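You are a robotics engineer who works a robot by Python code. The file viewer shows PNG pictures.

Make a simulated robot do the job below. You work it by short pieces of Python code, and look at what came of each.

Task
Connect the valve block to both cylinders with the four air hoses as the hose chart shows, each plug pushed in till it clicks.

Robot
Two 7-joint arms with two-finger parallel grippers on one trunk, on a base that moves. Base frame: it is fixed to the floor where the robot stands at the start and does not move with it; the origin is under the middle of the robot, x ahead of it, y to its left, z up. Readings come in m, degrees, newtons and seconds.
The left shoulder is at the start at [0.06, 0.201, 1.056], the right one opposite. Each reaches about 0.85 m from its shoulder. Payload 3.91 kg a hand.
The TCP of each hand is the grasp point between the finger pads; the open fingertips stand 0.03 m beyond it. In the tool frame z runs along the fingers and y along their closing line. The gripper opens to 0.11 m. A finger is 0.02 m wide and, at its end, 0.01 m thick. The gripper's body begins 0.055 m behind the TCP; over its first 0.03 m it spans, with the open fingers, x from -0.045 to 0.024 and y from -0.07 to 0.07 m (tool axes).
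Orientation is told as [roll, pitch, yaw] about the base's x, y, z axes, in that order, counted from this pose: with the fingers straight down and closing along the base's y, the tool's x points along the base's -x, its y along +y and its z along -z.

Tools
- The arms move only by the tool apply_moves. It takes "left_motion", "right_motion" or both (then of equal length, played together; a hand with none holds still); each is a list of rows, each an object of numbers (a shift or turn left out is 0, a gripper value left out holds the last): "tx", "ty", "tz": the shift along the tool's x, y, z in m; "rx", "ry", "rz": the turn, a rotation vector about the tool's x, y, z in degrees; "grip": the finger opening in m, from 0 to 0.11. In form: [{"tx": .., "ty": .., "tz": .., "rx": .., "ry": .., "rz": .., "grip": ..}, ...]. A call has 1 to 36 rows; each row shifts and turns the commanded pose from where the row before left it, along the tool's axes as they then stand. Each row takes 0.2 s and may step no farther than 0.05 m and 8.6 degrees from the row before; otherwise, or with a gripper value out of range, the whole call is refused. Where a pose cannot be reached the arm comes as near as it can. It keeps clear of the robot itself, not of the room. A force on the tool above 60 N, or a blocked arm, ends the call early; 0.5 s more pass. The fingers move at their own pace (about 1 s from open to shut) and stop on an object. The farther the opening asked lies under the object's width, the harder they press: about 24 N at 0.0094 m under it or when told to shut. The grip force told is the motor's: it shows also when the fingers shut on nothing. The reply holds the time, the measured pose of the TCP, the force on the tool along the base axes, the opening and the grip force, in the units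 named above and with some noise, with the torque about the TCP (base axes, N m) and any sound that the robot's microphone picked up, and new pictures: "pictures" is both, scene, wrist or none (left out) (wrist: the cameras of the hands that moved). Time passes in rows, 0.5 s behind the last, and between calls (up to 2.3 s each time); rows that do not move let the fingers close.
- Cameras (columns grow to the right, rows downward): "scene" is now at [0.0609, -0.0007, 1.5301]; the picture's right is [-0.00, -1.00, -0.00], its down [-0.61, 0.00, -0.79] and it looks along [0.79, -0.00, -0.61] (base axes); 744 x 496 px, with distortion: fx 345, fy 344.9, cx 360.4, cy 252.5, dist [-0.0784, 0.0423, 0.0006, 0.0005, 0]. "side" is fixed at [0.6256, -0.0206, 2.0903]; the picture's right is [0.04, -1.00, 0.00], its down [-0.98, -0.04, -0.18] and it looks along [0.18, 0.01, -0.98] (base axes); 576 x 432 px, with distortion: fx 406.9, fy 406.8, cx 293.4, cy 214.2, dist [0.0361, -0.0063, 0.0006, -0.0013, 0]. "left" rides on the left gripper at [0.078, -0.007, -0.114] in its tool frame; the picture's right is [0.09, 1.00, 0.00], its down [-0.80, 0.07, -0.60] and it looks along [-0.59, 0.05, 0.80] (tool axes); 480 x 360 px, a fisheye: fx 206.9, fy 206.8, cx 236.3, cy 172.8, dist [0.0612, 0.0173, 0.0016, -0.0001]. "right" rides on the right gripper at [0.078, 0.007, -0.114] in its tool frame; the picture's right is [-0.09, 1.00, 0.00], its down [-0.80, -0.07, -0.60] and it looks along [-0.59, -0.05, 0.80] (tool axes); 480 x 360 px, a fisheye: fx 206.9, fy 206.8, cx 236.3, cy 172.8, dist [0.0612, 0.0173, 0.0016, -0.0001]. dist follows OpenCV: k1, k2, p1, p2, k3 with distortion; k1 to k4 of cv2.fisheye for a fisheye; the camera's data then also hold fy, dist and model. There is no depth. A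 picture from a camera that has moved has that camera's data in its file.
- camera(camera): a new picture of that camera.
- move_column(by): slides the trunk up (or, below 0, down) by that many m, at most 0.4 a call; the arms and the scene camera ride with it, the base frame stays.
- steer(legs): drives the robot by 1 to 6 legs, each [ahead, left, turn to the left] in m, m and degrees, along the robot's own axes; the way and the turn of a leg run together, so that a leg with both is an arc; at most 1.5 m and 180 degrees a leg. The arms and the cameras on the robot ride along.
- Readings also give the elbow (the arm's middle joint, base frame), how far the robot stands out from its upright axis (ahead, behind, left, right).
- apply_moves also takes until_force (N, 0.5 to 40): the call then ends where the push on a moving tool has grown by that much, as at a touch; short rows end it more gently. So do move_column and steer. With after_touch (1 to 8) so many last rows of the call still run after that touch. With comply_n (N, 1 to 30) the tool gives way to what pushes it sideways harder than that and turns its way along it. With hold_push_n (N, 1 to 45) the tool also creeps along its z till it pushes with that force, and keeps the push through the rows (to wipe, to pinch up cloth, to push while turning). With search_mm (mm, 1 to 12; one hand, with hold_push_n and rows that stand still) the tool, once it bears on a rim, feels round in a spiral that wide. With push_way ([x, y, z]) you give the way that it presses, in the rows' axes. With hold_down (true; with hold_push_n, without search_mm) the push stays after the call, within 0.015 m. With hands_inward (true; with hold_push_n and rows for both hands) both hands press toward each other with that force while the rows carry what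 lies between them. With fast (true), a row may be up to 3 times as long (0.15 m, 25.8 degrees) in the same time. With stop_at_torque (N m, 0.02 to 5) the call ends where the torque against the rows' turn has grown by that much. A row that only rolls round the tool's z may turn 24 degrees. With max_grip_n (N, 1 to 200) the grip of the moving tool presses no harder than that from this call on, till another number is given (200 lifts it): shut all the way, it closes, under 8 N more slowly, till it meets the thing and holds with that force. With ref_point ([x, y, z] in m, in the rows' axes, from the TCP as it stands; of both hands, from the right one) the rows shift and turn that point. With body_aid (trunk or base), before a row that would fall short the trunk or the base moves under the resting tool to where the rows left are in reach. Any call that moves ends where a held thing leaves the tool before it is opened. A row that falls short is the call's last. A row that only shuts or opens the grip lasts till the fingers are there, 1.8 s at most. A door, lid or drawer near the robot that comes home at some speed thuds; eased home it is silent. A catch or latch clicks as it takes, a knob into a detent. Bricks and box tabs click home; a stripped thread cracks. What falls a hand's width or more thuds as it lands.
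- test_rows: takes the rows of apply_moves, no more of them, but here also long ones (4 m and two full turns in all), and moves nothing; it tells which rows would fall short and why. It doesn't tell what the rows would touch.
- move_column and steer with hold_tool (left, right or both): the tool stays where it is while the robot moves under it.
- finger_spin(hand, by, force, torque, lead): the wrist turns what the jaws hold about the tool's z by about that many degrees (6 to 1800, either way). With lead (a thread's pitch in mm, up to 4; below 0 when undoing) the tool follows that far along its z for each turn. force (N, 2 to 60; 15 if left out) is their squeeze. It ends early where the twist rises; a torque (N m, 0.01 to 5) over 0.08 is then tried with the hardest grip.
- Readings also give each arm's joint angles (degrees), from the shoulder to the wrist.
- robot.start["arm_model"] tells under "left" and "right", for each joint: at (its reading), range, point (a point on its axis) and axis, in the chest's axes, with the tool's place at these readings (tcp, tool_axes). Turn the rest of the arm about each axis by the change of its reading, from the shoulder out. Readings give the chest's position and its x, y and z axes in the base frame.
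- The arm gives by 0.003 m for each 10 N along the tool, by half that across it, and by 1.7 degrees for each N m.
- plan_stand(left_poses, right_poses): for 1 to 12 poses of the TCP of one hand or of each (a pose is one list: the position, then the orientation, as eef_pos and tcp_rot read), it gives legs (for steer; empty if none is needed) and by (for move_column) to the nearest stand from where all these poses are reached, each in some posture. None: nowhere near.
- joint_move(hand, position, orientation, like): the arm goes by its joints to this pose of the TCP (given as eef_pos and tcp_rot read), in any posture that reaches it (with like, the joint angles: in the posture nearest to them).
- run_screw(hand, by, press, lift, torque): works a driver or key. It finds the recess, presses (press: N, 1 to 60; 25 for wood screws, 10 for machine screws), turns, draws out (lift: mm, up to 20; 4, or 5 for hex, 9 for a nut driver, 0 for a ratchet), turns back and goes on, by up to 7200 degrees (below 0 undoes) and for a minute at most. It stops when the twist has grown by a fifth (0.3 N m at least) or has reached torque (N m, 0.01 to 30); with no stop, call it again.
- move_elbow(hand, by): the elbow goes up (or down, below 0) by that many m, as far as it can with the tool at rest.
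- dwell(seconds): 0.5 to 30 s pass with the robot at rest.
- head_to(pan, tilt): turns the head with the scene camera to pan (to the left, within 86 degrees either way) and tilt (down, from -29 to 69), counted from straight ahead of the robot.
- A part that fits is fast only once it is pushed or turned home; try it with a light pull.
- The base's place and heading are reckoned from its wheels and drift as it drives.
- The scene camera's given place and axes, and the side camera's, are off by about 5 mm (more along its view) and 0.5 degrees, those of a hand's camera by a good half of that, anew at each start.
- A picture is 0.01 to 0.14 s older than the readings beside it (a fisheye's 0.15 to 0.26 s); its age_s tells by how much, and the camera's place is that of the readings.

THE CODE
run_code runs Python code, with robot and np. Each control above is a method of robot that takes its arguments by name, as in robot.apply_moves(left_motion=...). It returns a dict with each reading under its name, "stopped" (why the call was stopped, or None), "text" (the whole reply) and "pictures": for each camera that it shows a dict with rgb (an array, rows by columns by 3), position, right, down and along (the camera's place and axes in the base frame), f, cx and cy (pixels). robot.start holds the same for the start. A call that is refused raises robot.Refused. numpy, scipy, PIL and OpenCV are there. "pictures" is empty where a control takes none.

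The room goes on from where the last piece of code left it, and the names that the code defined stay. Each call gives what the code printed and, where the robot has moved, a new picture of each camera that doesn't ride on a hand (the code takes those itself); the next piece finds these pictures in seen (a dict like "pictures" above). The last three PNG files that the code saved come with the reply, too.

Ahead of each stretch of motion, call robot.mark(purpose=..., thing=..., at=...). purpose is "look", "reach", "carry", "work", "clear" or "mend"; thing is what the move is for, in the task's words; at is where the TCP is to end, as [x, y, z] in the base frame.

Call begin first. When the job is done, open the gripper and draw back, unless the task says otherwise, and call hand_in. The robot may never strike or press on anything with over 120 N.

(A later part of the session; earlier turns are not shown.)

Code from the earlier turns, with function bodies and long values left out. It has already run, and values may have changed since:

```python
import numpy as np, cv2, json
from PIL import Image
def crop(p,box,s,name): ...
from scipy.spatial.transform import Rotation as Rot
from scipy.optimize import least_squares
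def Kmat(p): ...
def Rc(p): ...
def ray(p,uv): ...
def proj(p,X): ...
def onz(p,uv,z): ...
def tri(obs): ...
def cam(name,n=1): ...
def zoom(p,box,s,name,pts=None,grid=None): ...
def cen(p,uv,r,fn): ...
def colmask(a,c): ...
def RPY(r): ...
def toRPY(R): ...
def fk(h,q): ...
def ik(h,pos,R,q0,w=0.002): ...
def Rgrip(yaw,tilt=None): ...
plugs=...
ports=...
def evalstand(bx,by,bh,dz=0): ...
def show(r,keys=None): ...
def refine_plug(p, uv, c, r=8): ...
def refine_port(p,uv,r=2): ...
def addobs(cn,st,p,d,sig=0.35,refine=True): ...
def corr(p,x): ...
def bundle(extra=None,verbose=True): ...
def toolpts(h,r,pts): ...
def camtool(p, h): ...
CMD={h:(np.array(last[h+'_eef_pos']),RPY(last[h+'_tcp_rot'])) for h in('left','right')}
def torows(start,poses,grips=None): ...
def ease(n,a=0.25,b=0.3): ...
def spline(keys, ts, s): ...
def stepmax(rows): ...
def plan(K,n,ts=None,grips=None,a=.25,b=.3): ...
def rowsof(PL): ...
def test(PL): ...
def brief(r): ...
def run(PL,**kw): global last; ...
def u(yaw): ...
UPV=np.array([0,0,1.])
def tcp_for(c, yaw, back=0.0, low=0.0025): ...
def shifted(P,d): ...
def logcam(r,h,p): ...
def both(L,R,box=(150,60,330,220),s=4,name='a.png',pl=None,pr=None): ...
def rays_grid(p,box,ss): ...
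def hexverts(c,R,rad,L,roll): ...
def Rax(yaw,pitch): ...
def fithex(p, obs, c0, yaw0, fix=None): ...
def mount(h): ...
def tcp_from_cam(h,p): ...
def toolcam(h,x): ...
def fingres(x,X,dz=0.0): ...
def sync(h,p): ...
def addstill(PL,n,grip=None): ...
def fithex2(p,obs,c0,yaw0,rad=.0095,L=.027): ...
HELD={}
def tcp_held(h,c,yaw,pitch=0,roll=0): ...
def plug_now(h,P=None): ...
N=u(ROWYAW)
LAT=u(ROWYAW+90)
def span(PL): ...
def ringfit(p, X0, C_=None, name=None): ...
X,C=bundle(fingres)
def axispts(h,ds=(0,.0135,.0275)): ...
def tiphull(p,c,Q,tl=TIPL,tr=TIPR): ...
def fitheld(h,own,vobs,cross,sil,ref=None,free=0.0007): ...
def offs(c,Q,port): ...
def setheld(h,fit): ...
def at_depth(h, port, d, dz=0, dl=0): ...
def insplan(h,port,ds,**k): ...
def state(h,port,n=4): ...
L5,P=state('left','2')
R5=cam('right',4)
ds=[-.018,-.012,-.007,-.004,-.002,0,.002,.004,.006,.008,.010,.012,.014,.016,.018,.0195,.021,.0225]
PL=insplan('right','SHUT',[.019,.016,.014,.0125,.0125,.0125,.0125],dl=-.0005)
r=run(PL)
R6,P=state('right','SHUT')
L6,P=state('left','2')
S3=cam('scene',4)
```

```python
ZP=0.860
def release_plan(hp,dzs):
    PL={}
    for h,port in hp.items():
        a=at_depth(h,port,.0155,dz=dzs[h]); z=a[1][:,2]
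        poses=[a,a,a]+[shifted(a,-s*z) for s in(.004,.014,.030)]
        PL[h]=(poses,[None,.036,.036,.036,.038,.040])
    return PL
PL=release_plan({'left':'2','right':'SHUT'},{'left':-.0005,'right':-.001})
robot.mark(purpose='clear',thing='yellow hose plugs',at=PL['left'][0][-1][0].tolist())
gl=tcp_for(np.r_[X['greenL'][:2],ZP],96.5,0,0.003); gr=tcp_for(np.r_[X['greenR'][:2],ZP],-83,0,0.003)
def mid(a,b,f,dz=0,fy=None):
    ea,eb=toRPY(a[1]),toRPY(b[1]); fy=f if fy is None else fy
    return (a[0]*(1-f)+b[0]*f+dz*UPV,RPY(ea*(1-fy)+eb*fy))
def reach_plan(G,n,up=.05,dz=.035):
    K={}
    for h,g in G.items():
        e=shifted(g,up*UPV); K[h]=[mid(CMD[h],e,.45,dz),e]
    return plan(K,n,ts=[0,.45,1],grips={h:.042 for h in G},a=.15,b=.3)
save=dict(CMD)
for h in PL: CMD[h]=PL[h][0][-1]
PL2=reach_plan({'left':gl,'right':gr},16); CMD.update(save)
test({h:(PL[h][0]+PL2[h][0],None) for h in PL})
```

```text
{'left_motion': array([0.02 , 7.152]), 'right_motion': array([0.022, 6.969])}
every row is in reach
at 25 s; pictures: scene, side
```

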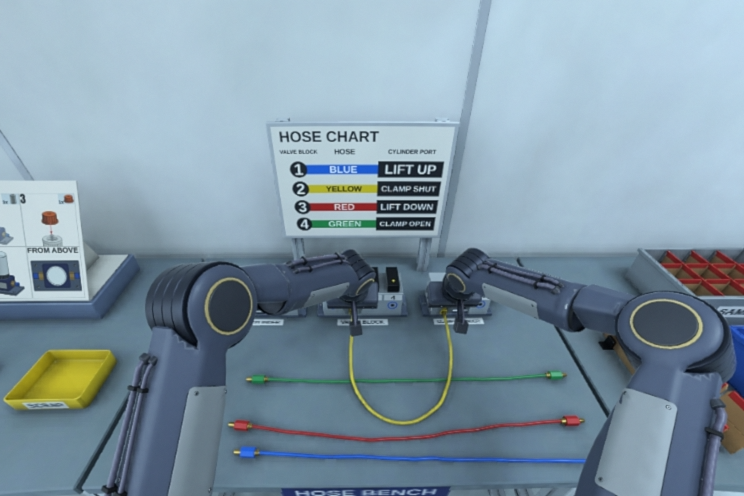

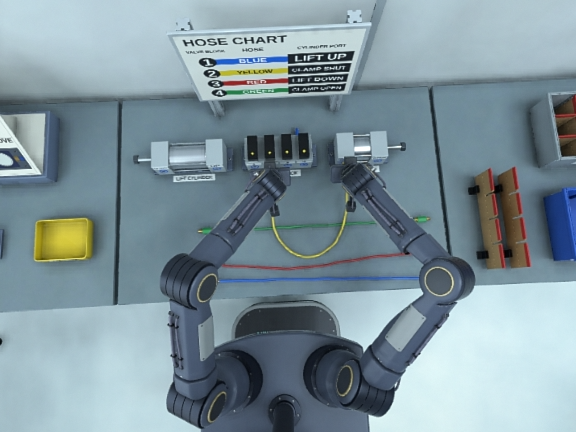

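```python
r=run(PL)
robot.mark(purpose='reach',thing='both plugs of the green hose',at=gl[0].tolist())
r=run(PL2)
L7=cam('left',6); R7=cam('right',6); logcam(r,'left',L7); logcam(r,'right',R7)
def hexpts(h,p,c,yaw,pitch=0,roll=0): return proj(corr(p,C[h]),hexverts(np.array(c),Rax(yaw,pitch),.0094,.0268,roll).reshape(-1,3))
Image.fromarray(np.hstack([zoom(L7,(215,72,260,127),16,None,proj(corr(L7,C['left']),[np.r_[X['greenL'][:2],ZP]]),5),zoom(R7,(215,72,260,127),16,None,proj(corr(R7,C['right']),[np.r_[X['greenR'][:2],ZP]]),5)])).save('a.png')
both(L7,R7,(0,0,480,260),2,'b.png')
```

```text
t 27.3 stopped None
left [0.9465 0.0574 0.9527] [0.2, -25.9, 5.2] err mm [ 1.6 -2.7  0.5] F [-0.5, -0.6, -0.4] M [-0.01, 0.02, 0.01] open 0.0409 0.0 q [-21.6, 54.4, 3.8, 71.8, -45.5, 45.3, 49.3]
right [ 0.9663 -0.163   0.9516] [-0.1, -24.9, 5.4] err mm [-0.6  0.5  0. ] F [0.2, 0.3, 0.7] M [0.01, 0.01, -0.03] open 0.0407 0.0 q [22.3, 47.4, 39.9, 81.6, -67.8, 51.2, 38.7]
  | left joints allow a turn about the tool's z of: [230.0, -180.0]
  | right joints allow a turn about the tool's z of: [210.0, -210.0]
t 31.3 stopped None
left [0.7866 0.2386 0.9366] [0.1, -25.4, 96.0] err mm [2.  0.3 2.4] F [-0.3, 0.6, 0.2] M [-0.03, 0.0, 0.01] open 0.042 0.1 q [-27.9, 43.2, -20.3, 93.6, -35.4, 61.1, 124.1]
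right [ 0.8475 -0.3917  0.9334] [0.0, -24.8, -82.7] err mm [ 1.7  0.  -0.8] F [-0.5, 0.2, 0.0] M [0.04, 0.05, -0.01] open 0.042 0.1 q [29.3, 34.4, 20.9, 90.6, -65.3, 63.9, 110.1]
  | left joints allow a turn about the tool's z of: [310.0, -120.0]
  | right joints allow a turn about the tool's z of: [60.0, -280.0]
left cam in tool (reading) [  78.6121   -6.1895 -114.2759]  (cmd) [  78.3999   -7.3118 -115.9032] [-29.2992 -26.9989  82.0192] [-29.4257 -27.5396  82.3391]
right cam in tool (reading) [  77.5896    5.942  -113.4035]  (cmd) [  77.3784    7.0109 -112.8891] [-27.6484 -30.2298  91.5536] [-27.6322 -29.895   91.3689]
at 31 s; pictures: scene, side, a.png, b.png
```

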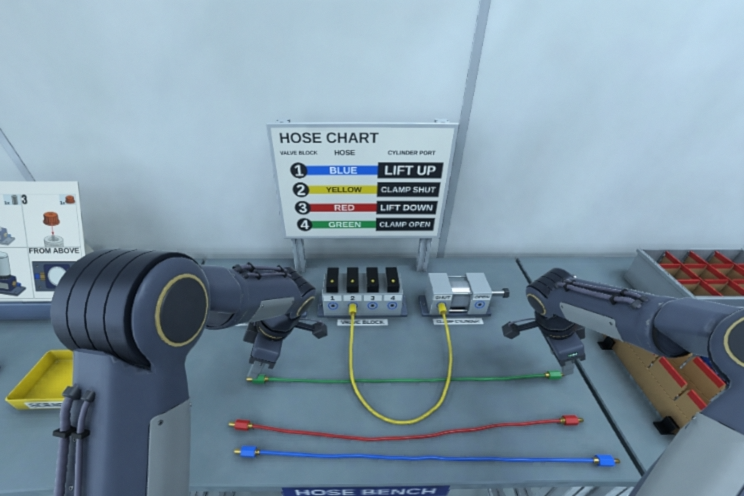

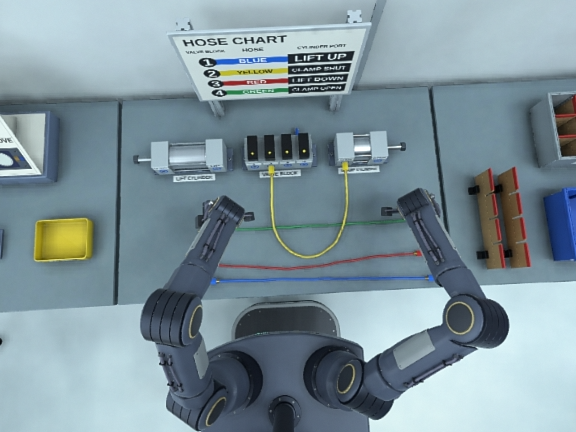

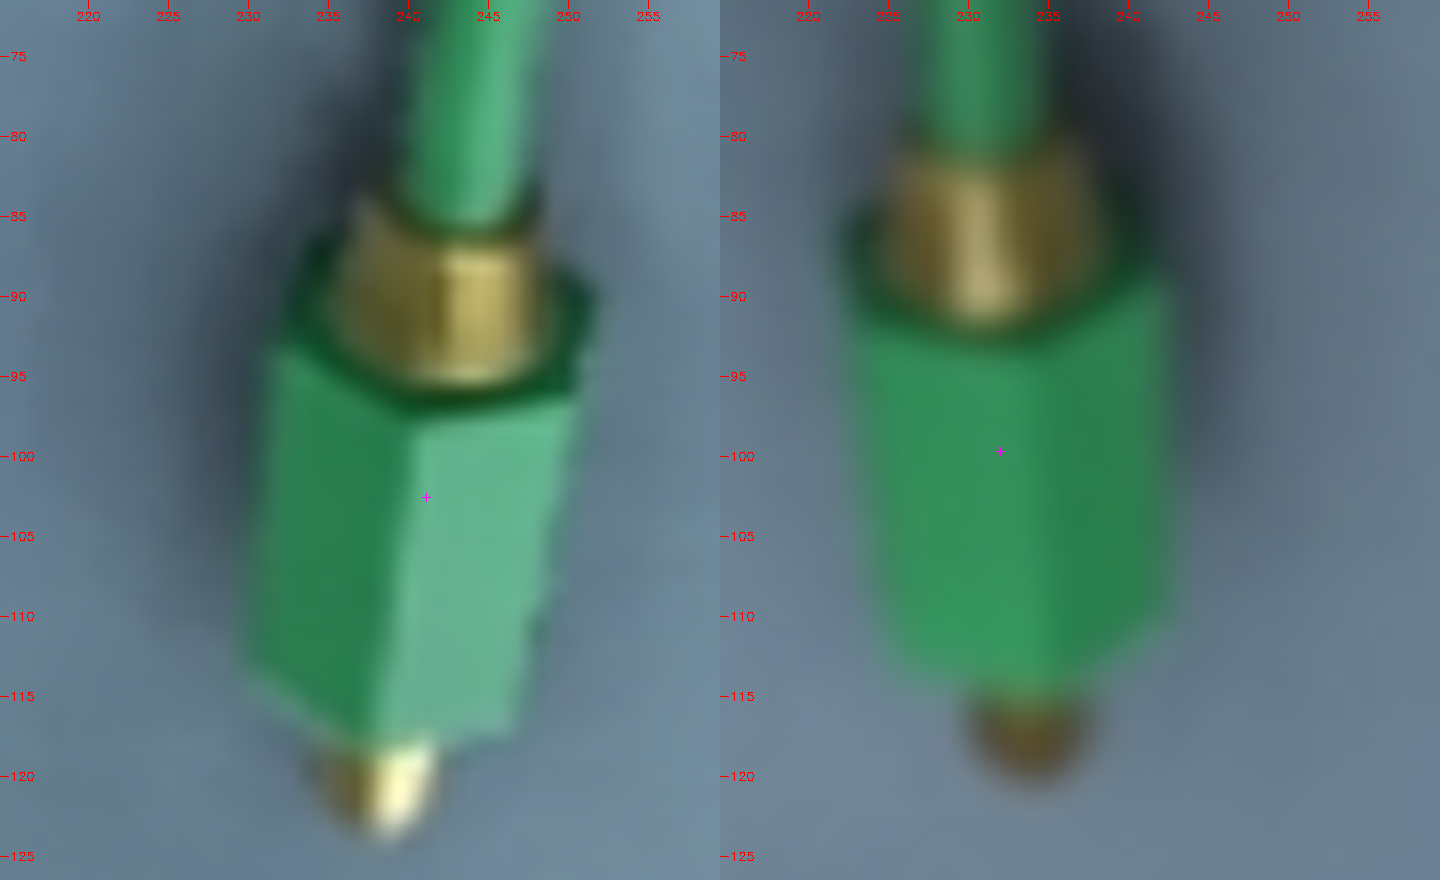

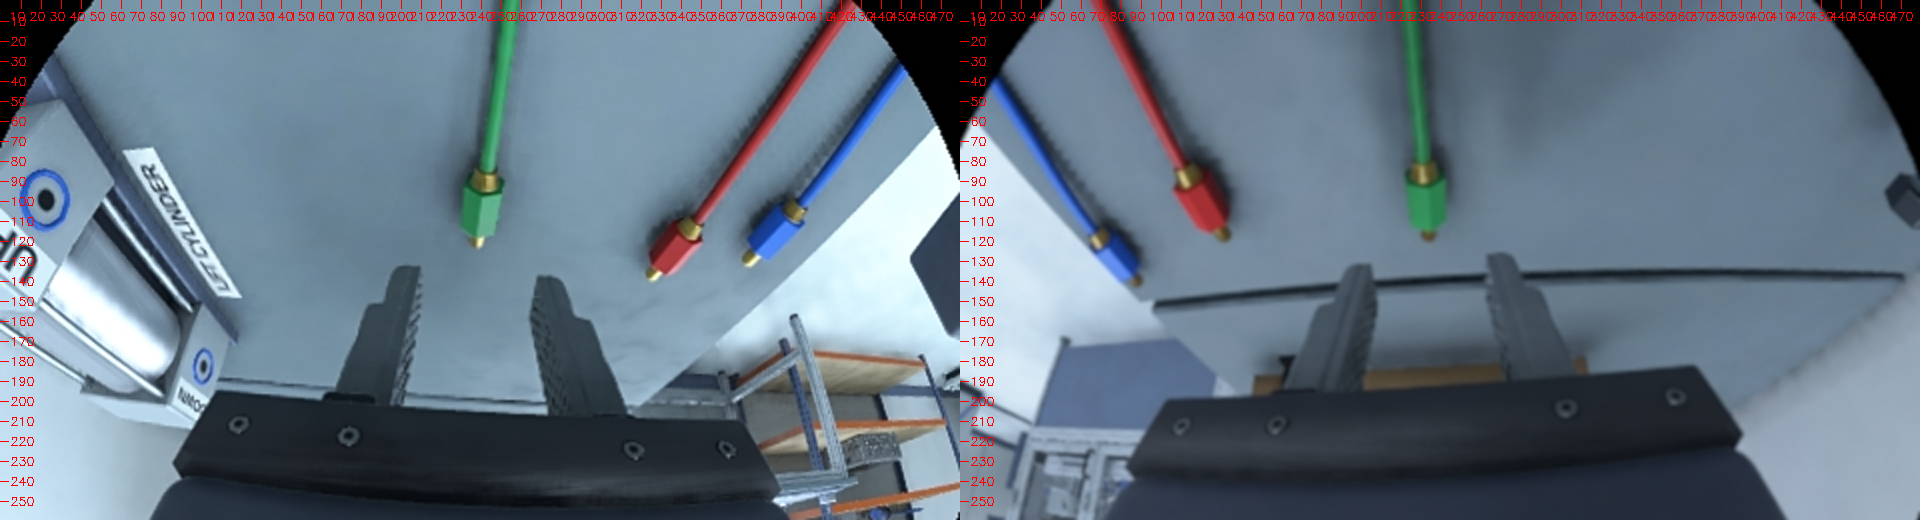

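```python
def blend(h,p,r,w=.7):
    t,R=tcp_from_cam(h,p); t2,R2=np.array(r[h+'_eef_pos']),RPY(r[h+'_tcp_rot']); t0,R0=CMD[h]
    tm=.6*t+.4*t2; rv=.6*Rot.from_matrix(R@R0.T).as_rotvec()+.4*Rot.from_matrix(R2@R0.T).as_rotvec()
    print(h,'meas-cmd mm',np.round((tm-t0)*1000,1),'deg',np.round(np.degrees(rv),2))
    CMD[h]=(t0+w*(tm-t0),Rot.from_rotvec(w*rv).as_matrix()@R0)
oL={(0,0):(240.3,97.8),(0,1):(231.3,92.8),(0,5):(250.7,96.3),(0,4):(252,89.3),(0,2):(234,86),(1,0):(237.5,118.7),(1,1):(229.8,114),(1,5):(246.5,117.7)}
oR={(0,0):(233.7,93.7),(0,1):(223,91.5),(0,5):(242.5,88.5),(0,2):(222,84.5),(1,0):(235.3,116),(1,1):(225.3,113.3),(1,5):(243,111)}
xl,e=fithex2(corr(L7,C['left']),oL,np.r_[X['greenL'][:2],ZP],96,.0094,.0265); print(xl,e)
xr,e=fithex2(corr(R7,C['right']),oR,np.r_[X['greenR'][:2],ZP],-83,.0094,.0265); print(xr,e)
blend('left',L7,r); blend('right',R7,r)
gl=tcp_for(np.r_[xl[:2],ZP],(xl[2]+96)/2,0,0.003); gr=tcp_for(np.r_[xr[:2],ZP],(xr[2]-83)/2,0,0.003); print(gl[0],gr[0])
def grasp_plan(G):
    PL=plan({h:[g] for h,g in G.items()},6,grips={h:.036 for h in G},a=.25,b=.5)
    addstill(PL,1); addstill(PL,1,0.0); addstill(PL,1); return PL
PL=grasp_plan({'left':gl,'right':gr})
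r=run(PL)
L8=cam('left',6); R8=cam('right',6); logcam(r,'left',L8); logcam(r,'right',R8)
both(L8,R8,(215,120,260,175),16,'a.png')
```

```text
[ 0.7839  0.2505 95.4759  8.8227] [-0.1  0.   0.4 -0.2 -0.2 -0.1  0.   0.2 -0.2  0.  -0.2  0.4  0.   0.   0.1 -0.4]
[  0.848   -0.4026 -84.9073  -6.856 ] [-0.  -0.2  0.2 -0.2 -0.1  0.3 -0.1  0.2 -0.2 -0.2  0.4  0.2 -0.1  0.1]
left meas-cmd mm [ 1.8 -0.   2.5] deg [ 0.32  0.14 -0.55]
right meas-cmd mm [ 1.2 -0.4 -0.7] deg [0.19 0.02 0.27]
[0.7852 0.2379 0.8842] [ 0.8467 -0.39    0.8842]
t 34.2 stopped None
left [0.7854 0.2371 0.8851] [0.4, -25.0, 95.8] err mm [ 0.2 -0.8  0.9] F [-0.3, -0.5, 0.5] M [0.0, -0.03, -0.01] open 0.0177 24.1 q [-26.2, 48.9, -21.0, 95.0, -35.8, 54.1, 126.9]
right [ 0.8471 -0.3877  0.8882] [0.1, -25.2, -84.1] err mm [0.4 2.3 4. ] F [0.5, -0.1, -0.2] M [0.0, -0.01, 0.0] open 0.0177 24.2 q [28.4, 39.6, 17.7, 91.5, -68.9, 60.0, 116.5]
  | left joints allow a turn about the tool's z of: [320.0, -120.0]
  | right joints allow a turn about the tool's z of: [60.0, -290.0]
left cam in tool (reading) [  76.5461   -6.9956 -113.4235]  (cmd) [  76.873    -8.0491 -114.5292] [-29.4911 -26.9719  81.9657] [-29.8426 -26.6579  82.0391]
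right cam in tool (reading) [  78.2757    7.9882 -111.3094]  (cmd) [  78.9547    8.7451 -115.6103] [-27.4925 -30.2511  91.5596] [-27.6593 -30.4144  91.6653]
at 34 s; pictures: scene, side, a.png
```

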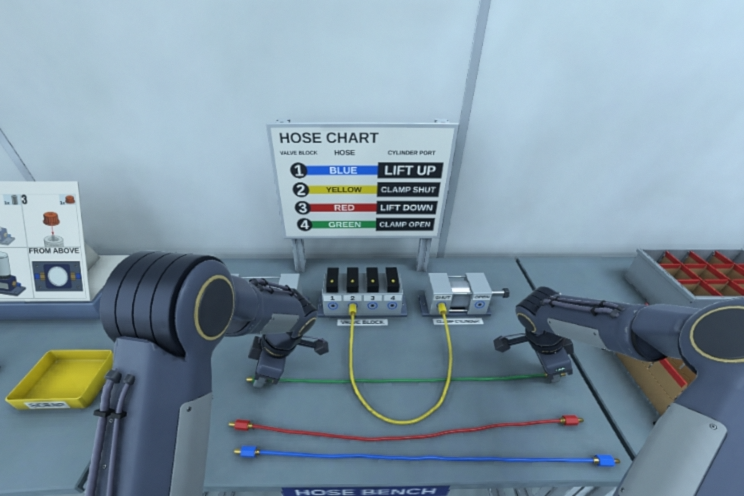

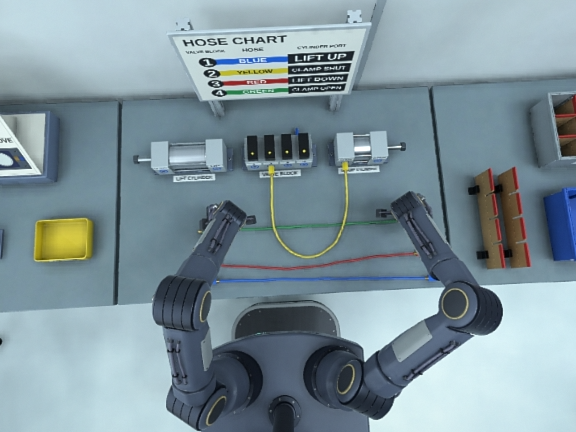

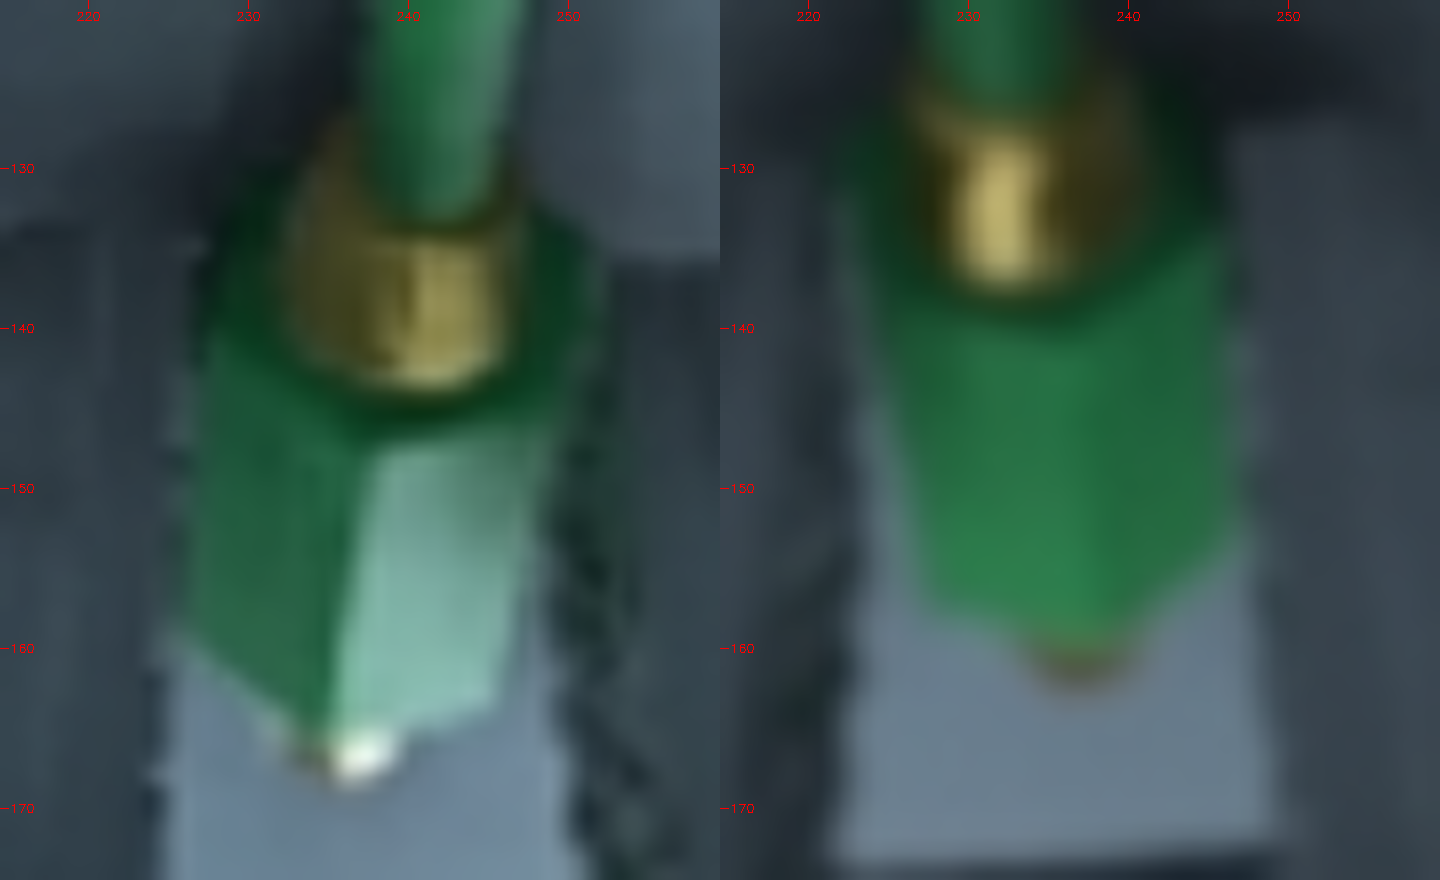

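```python
def grasped(h,p,r,o,x0):
    blend(h,p,r,.6)
    t,R=tcp_from_cam(h,p); t=CMD[h][0]*.6+t*.4
    # camera placed at the best guess of the hand's pose
    tm,Qm=mount(h); Rb=CMD[h][1]; q=dict(p); q['position']=t+Rb@tm; q['right'],q['down'],q['along']=(Rb@Qm).T
    x,e=fithex2(corr(q,C[h]),o,np.r_[x0[:2],ZP],x0[2],.0094,.0265); 
    HELD[h]=(Rb.T@(np.r_[x[:2],ZP]-t),Rb.T@Rax(toRPY(Rb)[2],0),x[3]); print(h,x,e,'in tool',HELD[h][0]*1000)
oL8={(0,0):(237,147.2),(0,1):(227,140),(0,5):(249.3,145.2),(0,4):(251.7,135),(0,2):(230,130.3),(1,0):(234.2,166.8),(1,1):(225.5,159.7),(1,5):(245.2,164.2)}
oR8={(0,0):(236.3,140.2),(0,1):(224,137.7),(0,5):(246.2,133.3),(0,2):(222,128.5),(1,0):(238,160.8),(1,1):(227.3,157.8),(1,5):(247.3,153.5)}
grasped('left',L8,r,oL8,xl); grasped('right',R8,r,oR8,xr)
def B(xp,yp,z): return xp*N+yp*LAT+z*UPV
def toB(p): return np.array([p@N,p@LAT,p[2]])
for k in ports: print(k,toB(X[k]))
Sc=corr(S3,C['scene']); print('yellow apex',toB(onz(Sc,(402,422),.855)),'red mid',toB(onz(Sc,(372,439),.855)),toB(plug_now('left')[0]),toB(plug_now('right')[0]))
K={h:[shifted(CMD[h],-.035*N+.026*UPV+s*.0005*LAT),shifted(CMD[h],-.09*N+.041*UPV+s*.0008*LAT),shifted(CMD[h],-.145*N+.058*UPV+s*.001*LAT)] for h,s in(('left',-1),('right',1))}
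PL=plan(K,10,ts=[0,.28,.64,1],a=.25,b=.3); test(PL)
robot.mark(purpose='carry',thing='green hose, out from under the yellow loop',at=K['left'][-1][0].tolist())
r=run(PL)
L9=cam('left',2); R9=cam('right',2); both(L9,R9,(0,0,480,260),2,'a.png')
S4=cam('scene',3); zoom(S4,(200,280,620,496),3,'b.png')
```

```text
left meas-cmd mm [0.2 0.3 1.2] deg [-0.05  0.42  0.21]
left [ 0.7838  0.2508 95.813  10.6204] [-0.2  0.5 -0.1 -0.1  0.2 -0.2  0.1 -0.1 -0.  -0.2 -0.1  0.   0.1  0.1 -0.   0. ] in tool [-0.6755  0.1733 28.0767]
right meas-cmd mm [1.  1.9 2.7] deg [-0.16 -0.07 -0.16]
right [  0.8491  -0.4013 -85.0585  -9.4907] [ 0.2  0.4 -0.2  0.1  0.2 -0.  -0.4 -0.6  0.4 -0.2  0.1  0.1 -0.3  0.3] in tool [-0.5279  0.2085 28.8576]
DOWN [0.9856 0.2939 0.9006]
UP [0.9858 0.1345 0.9005]
1 [0.9861 0.02   0.9004]
2 [ 0.9862 -0.0296  0.9004]
3 [ 0.9863 -0.0795  0.9003]
4 [ 0.9863 -0.1293  0.9003]
SHUT [ 0.9866 -0.2541  0.9002]
OPEN [ 0.9863 -0.3538  0.9004]
yellow apex [ 0.7091 -0.1295  0.855 ] red mid [ 0.6767 -0.0689  0.855 ] [0.804  0.175  0.8597] [ 0.8069 -0.4801  0.8599]
{'left_motion': array([0.021, 0.   ]), 'right_motion': array([0.021, 0.   ])}
every row is in reach
t 36.6 stopped None
left [0.6407 0.2235 0.943 ] [0.3, -24.9, 95.7] err mm [-0.3  0.2  0.1] F [-0.1, -0.4, -0.1] M [0.0, -0.04, -0.01] open 0.0177 24.0 q [-41.3, 27.2, -24.4, 123.6, -39.4, 54.9, 138.3]
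right [ 0.7019 -0.3999  0.945 ] [0.1, -25.2, -84.2] err mm [-0.9  1.7  1.2] F [0.2, -0.1, -0.6] M [0.01, 0.03, 0.03] open 0.0177 23.6 q [36.1, 13.6, 18.0, 119.6, -65.7, 52.2, 115.6]
  | left joints allow a turn about the tool's z of: [330.0, -130.0]
  | right joints allow a turn about the tool's z of: [60.0, -290.0]
at 37 s; pictures: scene, side, a.png, b.png
```

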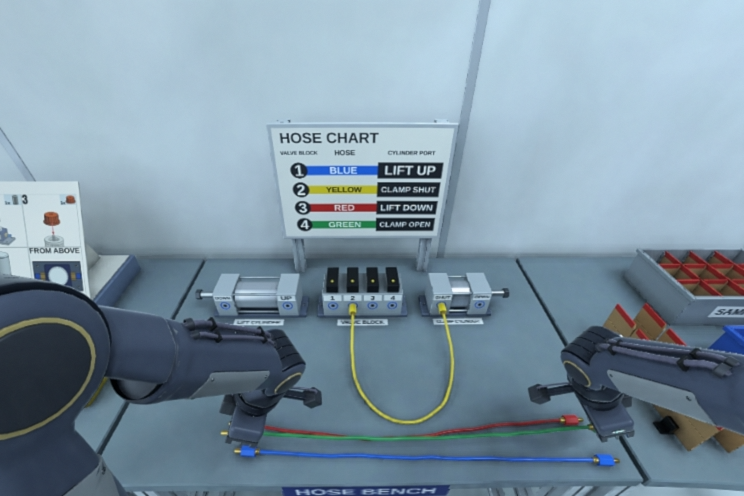

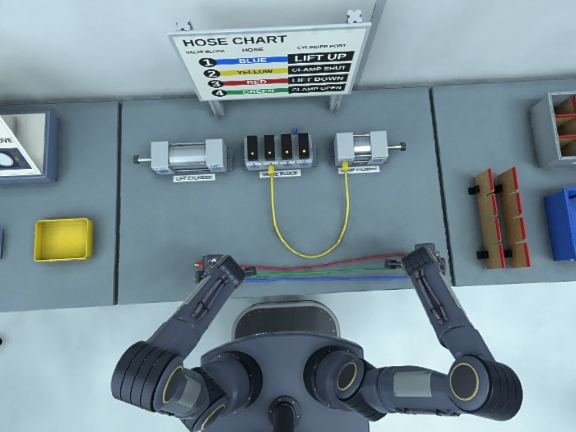

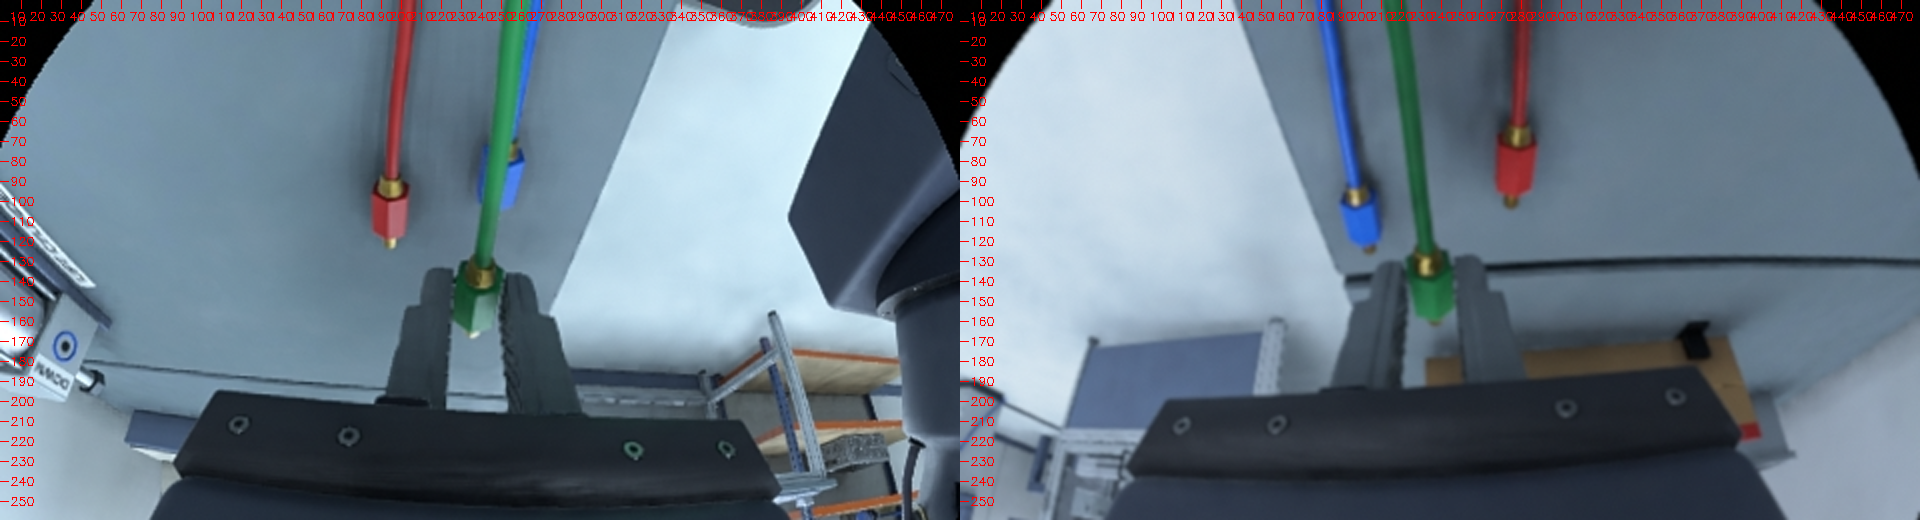

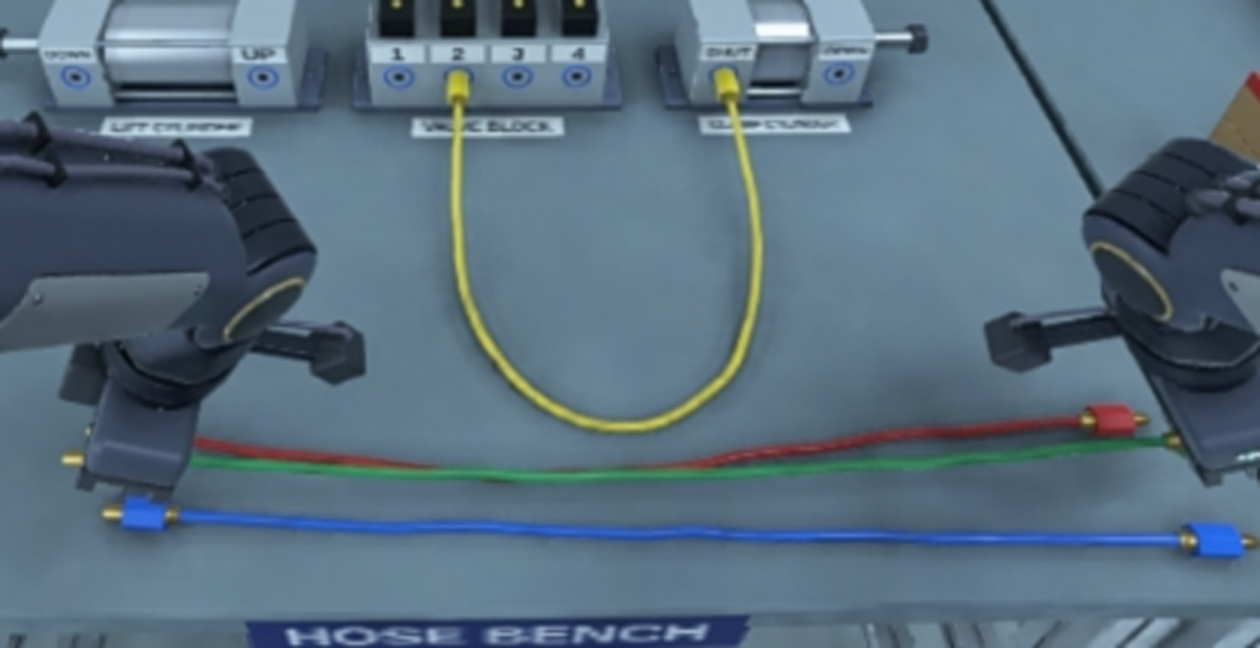

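```python
blend('left',L9,r,.4); blend('right',R9,r,.4)
K={'left':[tcp_held('left',B(.76,.16,.975),80),tcp_held('left',B(.865,.03,.975),38),tcp_held('left',B(.922,-.095,.942),12),at_depth('left','4',-.016)],
   'right':[tcp_held('right',B(.76,-.468,.975),-68),tcp_held('right',B(.865,-.415,.975),-27),tcp_held('right',B(.922,-.367,.942),-1),at_depth('right','OPEN',-.016)]}
PL=plan(K,24,ts=[0,.27,.58,.82,1],a=.18,b=.3); addstill(PL,1); test(PL); print(span(PL))
print(np.round([toB(plug_now('left',P)[0]) for P in PL['left'][0]],3)[10:])
```

```text
left meas-cmd mm [-0.4  0.3  1.1] deg [-0.05 -0.02  0.03]
right meas-cmd mm [-0.6  1.1  0.1] deg [ 0.03 -0.02 -0.13]
{'left_motion': array([0.034, 8.261]), 'right_motion': array([0.023, 8.011])}
every row is in reach
[0.609 0.608 0.606 0.603 0.598 0.592 0.586 0.573 0.549 0.518 0.484 0.448 0.416 0.379 0.339 0.302 0.273 0.256 0.244 0.235 0.23  0.227 0.225 0.225 0.225]
[[ 0.835  0.081  0.975]
 [ 0.852  0.052  0.975]
 [ 0.868  0.025  0.975]
 [ 0.883 -0.004  0.972]
 [ 0.897 -0.036  0.964]
 [ 0.909 -0.067  0.955]
 [ 0.919 -0.09   0.945]
 [ 0.927 -0.104  0.936]
 [ 0.932 -0.114  0.927]
 [ 0.937 -0.121  0.919]
 [ 0.939 -0.125  0.912]
 [ 0.941 -0.128  0.906]
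 [ 0.942 -0.129  0.902]
 [ 0.943 -0.129  0.9  ]
 [ 0.943 -0.129  0.9  ]]
at 37 s; pictures: scene, side
```

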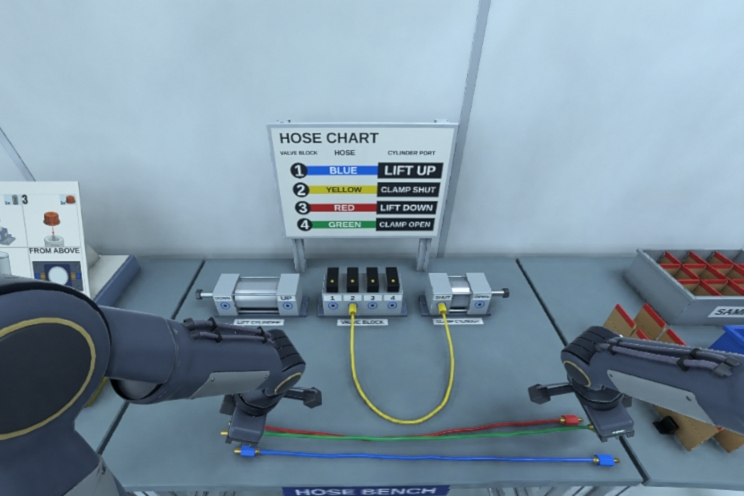

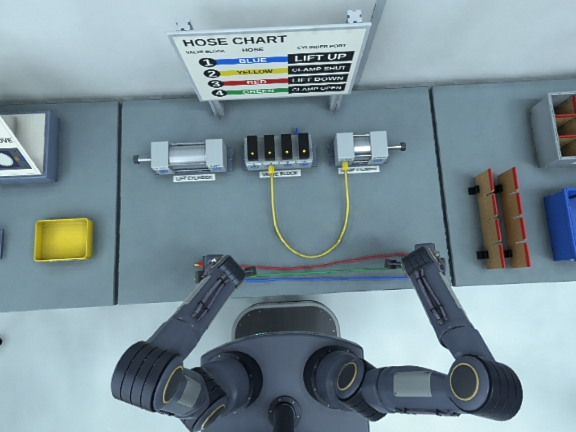

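```python
robot.mark(purpose='carry',thing='green hose to valve port 4 and CLAMP OPEN',at=K['left'][-1][0].tolist())
r=run(PL)
L10=cam('left',8); R10=cam('right',8); logcam(r,'left',L10); logcam(r,'right',R10)
pp=np.array([X[k] for k in ports])
both(L10,R10,(215,120,260,190),14,'a.png')
both(L10,R10,(0,0,480,260),2,'b.png',proj(corr(L10,C['left']),pp),proj(corr(R10,C['right']),pp))
Image.fromarray(np.hstack([zoom(L10,(10,130,60,180),14,None,None,5),zoom(R10,(420,125,470,175),14,None,None,5)])).save('c.png')
```

```text
t 42.0 stopped None
left [ 0.9378 -0.0404  0.9248] [-0.3, -24.9, 5.6] err mm [-0.6  0.3 -0.6] F [-0.5, 0.6, -0.2] M [-0.03, 0.02, -0.01] open 0.0177 24.0 q [-30.1, 64.9, 4.0, 63.1, -45.9, 48.7, 57.6]
right [ 0.9612 -0.2642  0.927 ] [0.3, -25.2, 5.2] err mm [1.7 0.1 0.7] F [-0.5, 0.8, 0.2] M [-0.01, -0.02, 0.01] open 0.0177 24.4 q [34.0, 44.5, 37.4, 83.5, -62.1, 43.1, 25.6]
  | left joints allow a turn about the tool's z of: [240.0, -160.0]
  | right joints allow a turn about the tool's z of: [230.0, -200.0]
left cam in tool (reading) [  78.0377   -8.0232 -114.4597]  (cmd) [  78.66     -7.165  -114.3113] [-29.6396 -26.9442  81.6792] [-29.3483 -27.0494  81.577 ]
right cam in tool (reading) [  80.553     5.5148 -113.8042]  (cmd) [  78.8815    5.3749 -113.6234] [-27.5683 -30.2718  91.4429] [-27.7511 -30.2727  91.7094]
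at 42 s; pictures: scene, side, a.png, b.png, c.png
```

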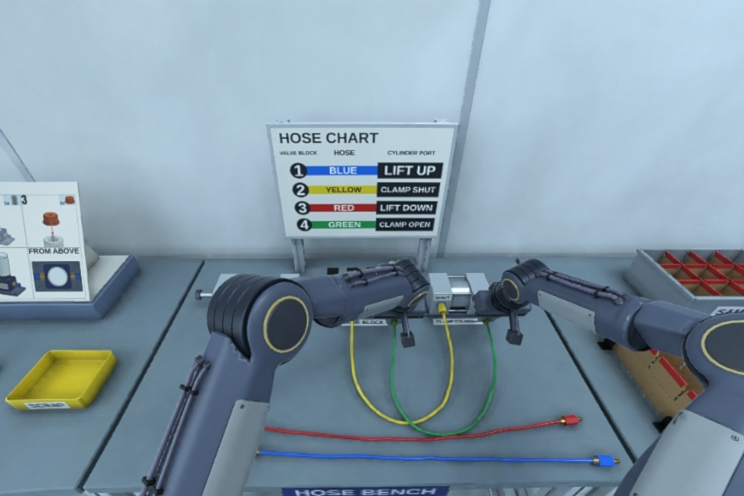

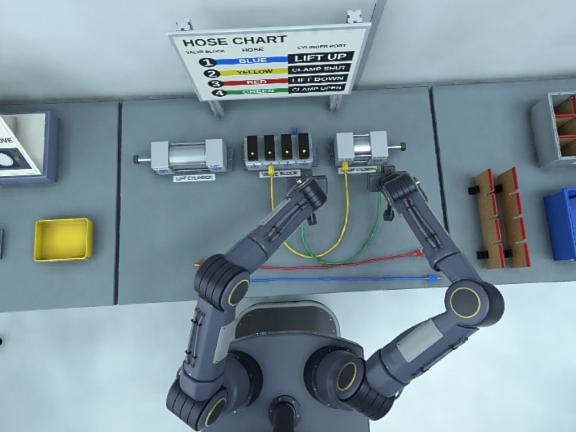

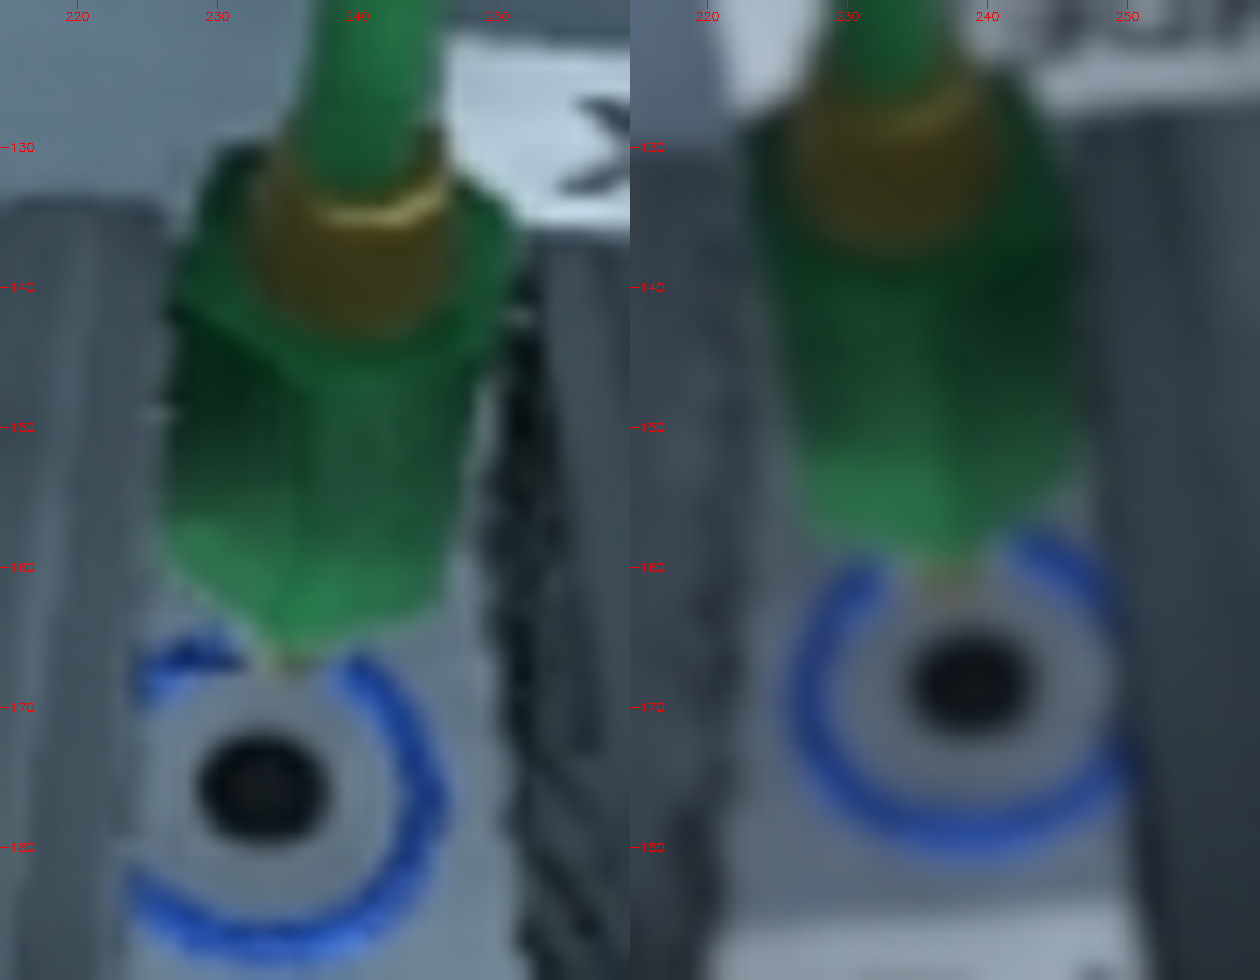

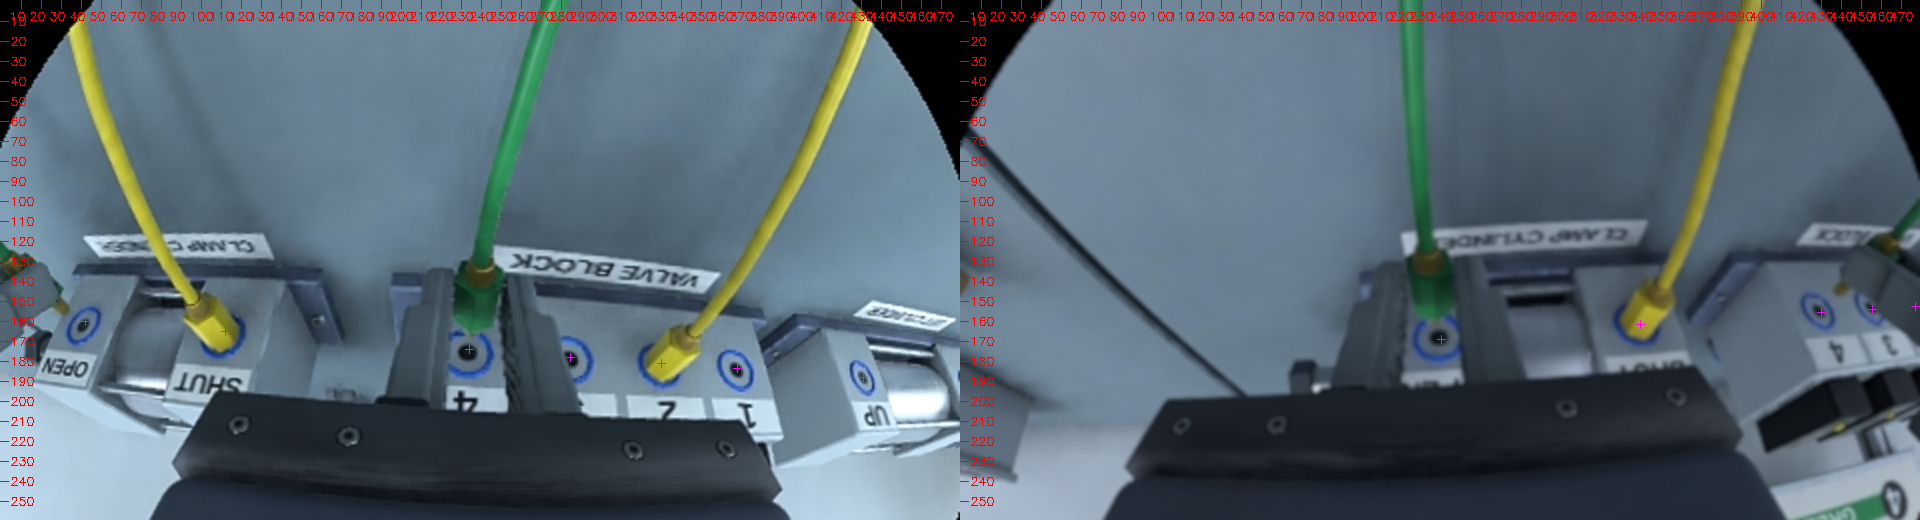

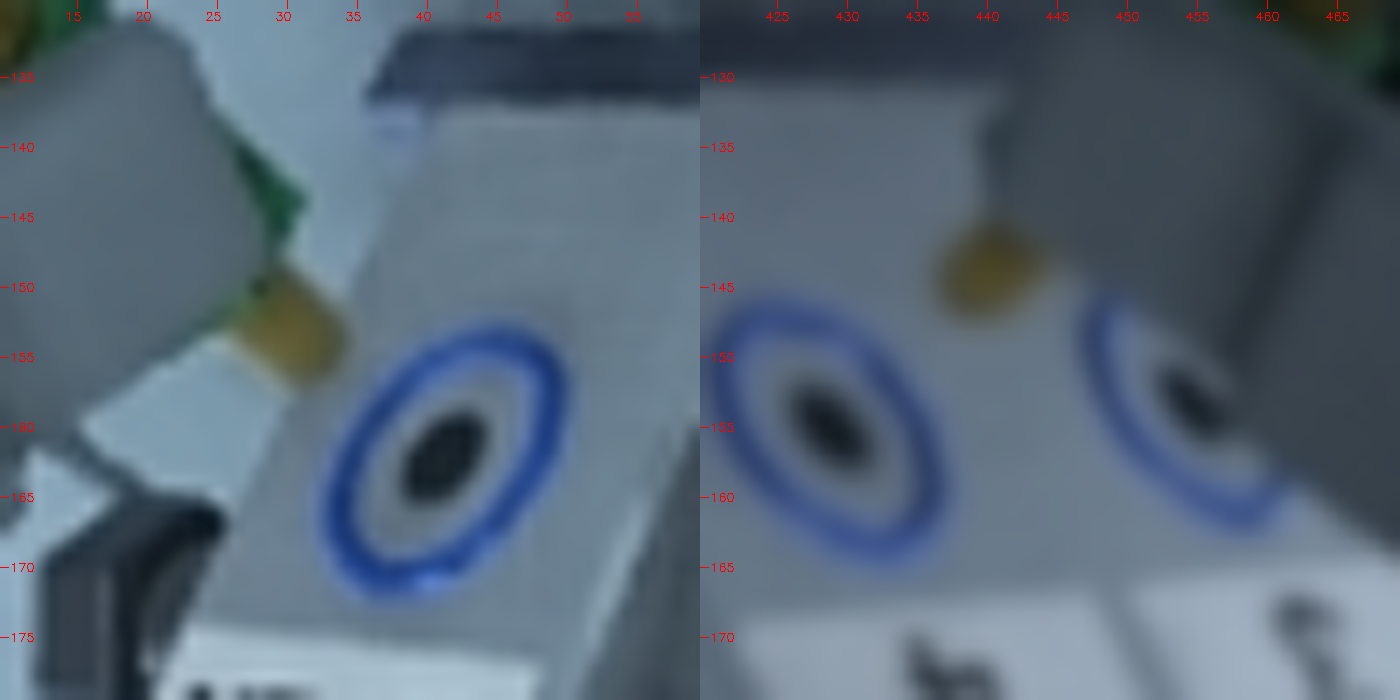

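```python
def locate(h,p,obs):
    # shift the reported camera pose so that the visible ports fit
    def mk(x):
        q=dict(p); q['position']=p['position']+x[:3]; q['right'],q['down'],q['along']=(Rot.from_rotvec(x[3:]).as_matrix()@Rc(p)).T; return q
    pts=np.array([X[k] for k in obs]); uv=np.array(list(obs.values()))
    s=least_squares(lambda x:np.r_[((proj(corr(mk(x),C[h]),pts)-uv)/.2).ravel(),x[:3]/.0008,x[3:]/.002],np.zeros(6),x_scale=.001)
    print(h,'cam shift',np.round(s.x[:3]*1000,1),np.round(np.degrees(s.x[3:]),2),'res px',np.round(s.fun[:-6]*.2,2)); return mk(s.x)
Lp=locate('left',L10,{'OPEN':refine_port(L10,(41.3,162.3),3),'4':refine_port(L10,(233.3,176),6),'1':refine_port(L10,(368,184.5),4),'UP':refine_port(L10,(431,188.5),2)})
Rp=locate('right',R10,{'OPEN':refine_port(R10,(238.8,168.5),6),'4':refine_port(R10,(428.7,155),3)})
oL={(0,0):(237,147.7),(0,1):(227,140.5),(0,5):(249.3,145.3),(0,4):(251.7,135),(0,2):(230.3,130.2),(1,0):(234.7,166.7),(1,1):(225.8,159.5),(1,5):(245.7,163.3)}
oR={(0,0):(236.3,140),(0,4):(242.5,124.5),(0,2):(222,128.5),(1,0):(238,160.8),(1,1):(227.3,157.6),(1,5):(247,153.5)}
sL=[(435.8,144.5),(436.8,146.8),(439,147.8),(441.7,146.8),(437.5,141.8),(443.7,144.8)]
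sR=[(34.5,153.3),(33.8,155.8),(31.7,157.5),(28.3,156),(32.7,150.7),(30.3,148.7)]
def align(h,own,o,cross,sil,port):
    P=tcp_from_cam(h,own); print(h,'prior',offs(*plug_now(h,P),port))
    f0=fitheld(h,own,o,None,None,free=.0004); print('  own  ',offs(*f0[:2],port))
    f1=None
    if sil: f1=fitheld(h,own,o,cross,sil,free=.0007); print('  cross',offs(*f1[:2],port))
    return f0,f1
fl0,fl=align('left',Lp,oL,Rp,sL,'4'); fr0,fr=align('right',Rp,oR,Lp,sR,'OPEN')
```

```text
left cam shift [-0.2  0.5 -1.3] [ 0.25  0.11 -0.02] res px [ 0.06 -0.16  0.03 -0.01 -0.09  0.09  0.08 -0.01]
right cam shift [-0.1  1.   0.7] [ 0.06 -0.04  0.09] res px [0.04 0.03 0.04 0.01]
left prior tip-port: ahead -16.8 left 0.5 up -1.2 mm; yaw 0.1 pitch -0.1
left shift mm [ 0.0407  0.0925 -0.0207] yaw,pitch,roll [ 0.5067 -1.6204 10.0277] res [-0.   0.7  0.3 -0.3  0.5 -0.4  0.1 -0.2 -0.5  0.2 -0.4 -0.5  0.5 -0.1 -0.6  0.7  0.   0.2 -0.   0.5 -0.3]
  own   tip-port: ahead -16.8 left 0.9 up -2.1 mm; yaw 0.6 pitch -1.7
left shift mm [0.0706 0.0964 0.0206] yaw,pitch,roll [ 0.5072 -1.1863 10.0892] res [-0.   0.5  0.3 -0.4  0.5 -0.5  0.1 -0.2 -0.5  0.2 -0.4 -0.2  0.5  0.3 -0.6  1.1  0.3  0.2  0.1  0.6 -0.1  0.2  0.   0.2  0.   0.5 -0.2]
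  cross tip-port: ahead -16.8 left 0.9 up -1.8 mm; yaw 0.6 pitch -1.3
right prior tip-port: ahead -16.4 left -0.0 up 1.0 mm; yaw -0.0 pitch 0.2
right shift mm [ 0.5974 -0.2326 -0.4855] yaw,pitch,roll [-0.5845 -0.1095 -9.5321] res [-0.3  1.2  1.  -1.3 -0.9 -0.6  0.7 -0.4  0.5  0.6 -0.5  0.7  0.4 -0.5 -0.6 -0.6 -0. ]
  own   tip-port: ahead -15.8 left -0.6 up 0.5 mm; yaw -0.6 pitch 0.0
right shift mm [ 1.3976 -0.2623 -1.0719] yaw,pitch,roll [-0.5048  0.3933 -9.4713] res [-0.4  0.9  0.9 -1.1 -0.7 -0.6  0.7 -0.4  0.6  0.7 -0.5  0.9  0.1 -0.1  0.6  0.6  0.5  0.2  0.9 -0.5 -0.8 -0.5  0.1]
  cross tip-port: ahead -15.0 left -0.6 up 0.1 mm; yaw -0.5 pitch 0.5
at 42 s; pictures: none, as the robot has not moved
```

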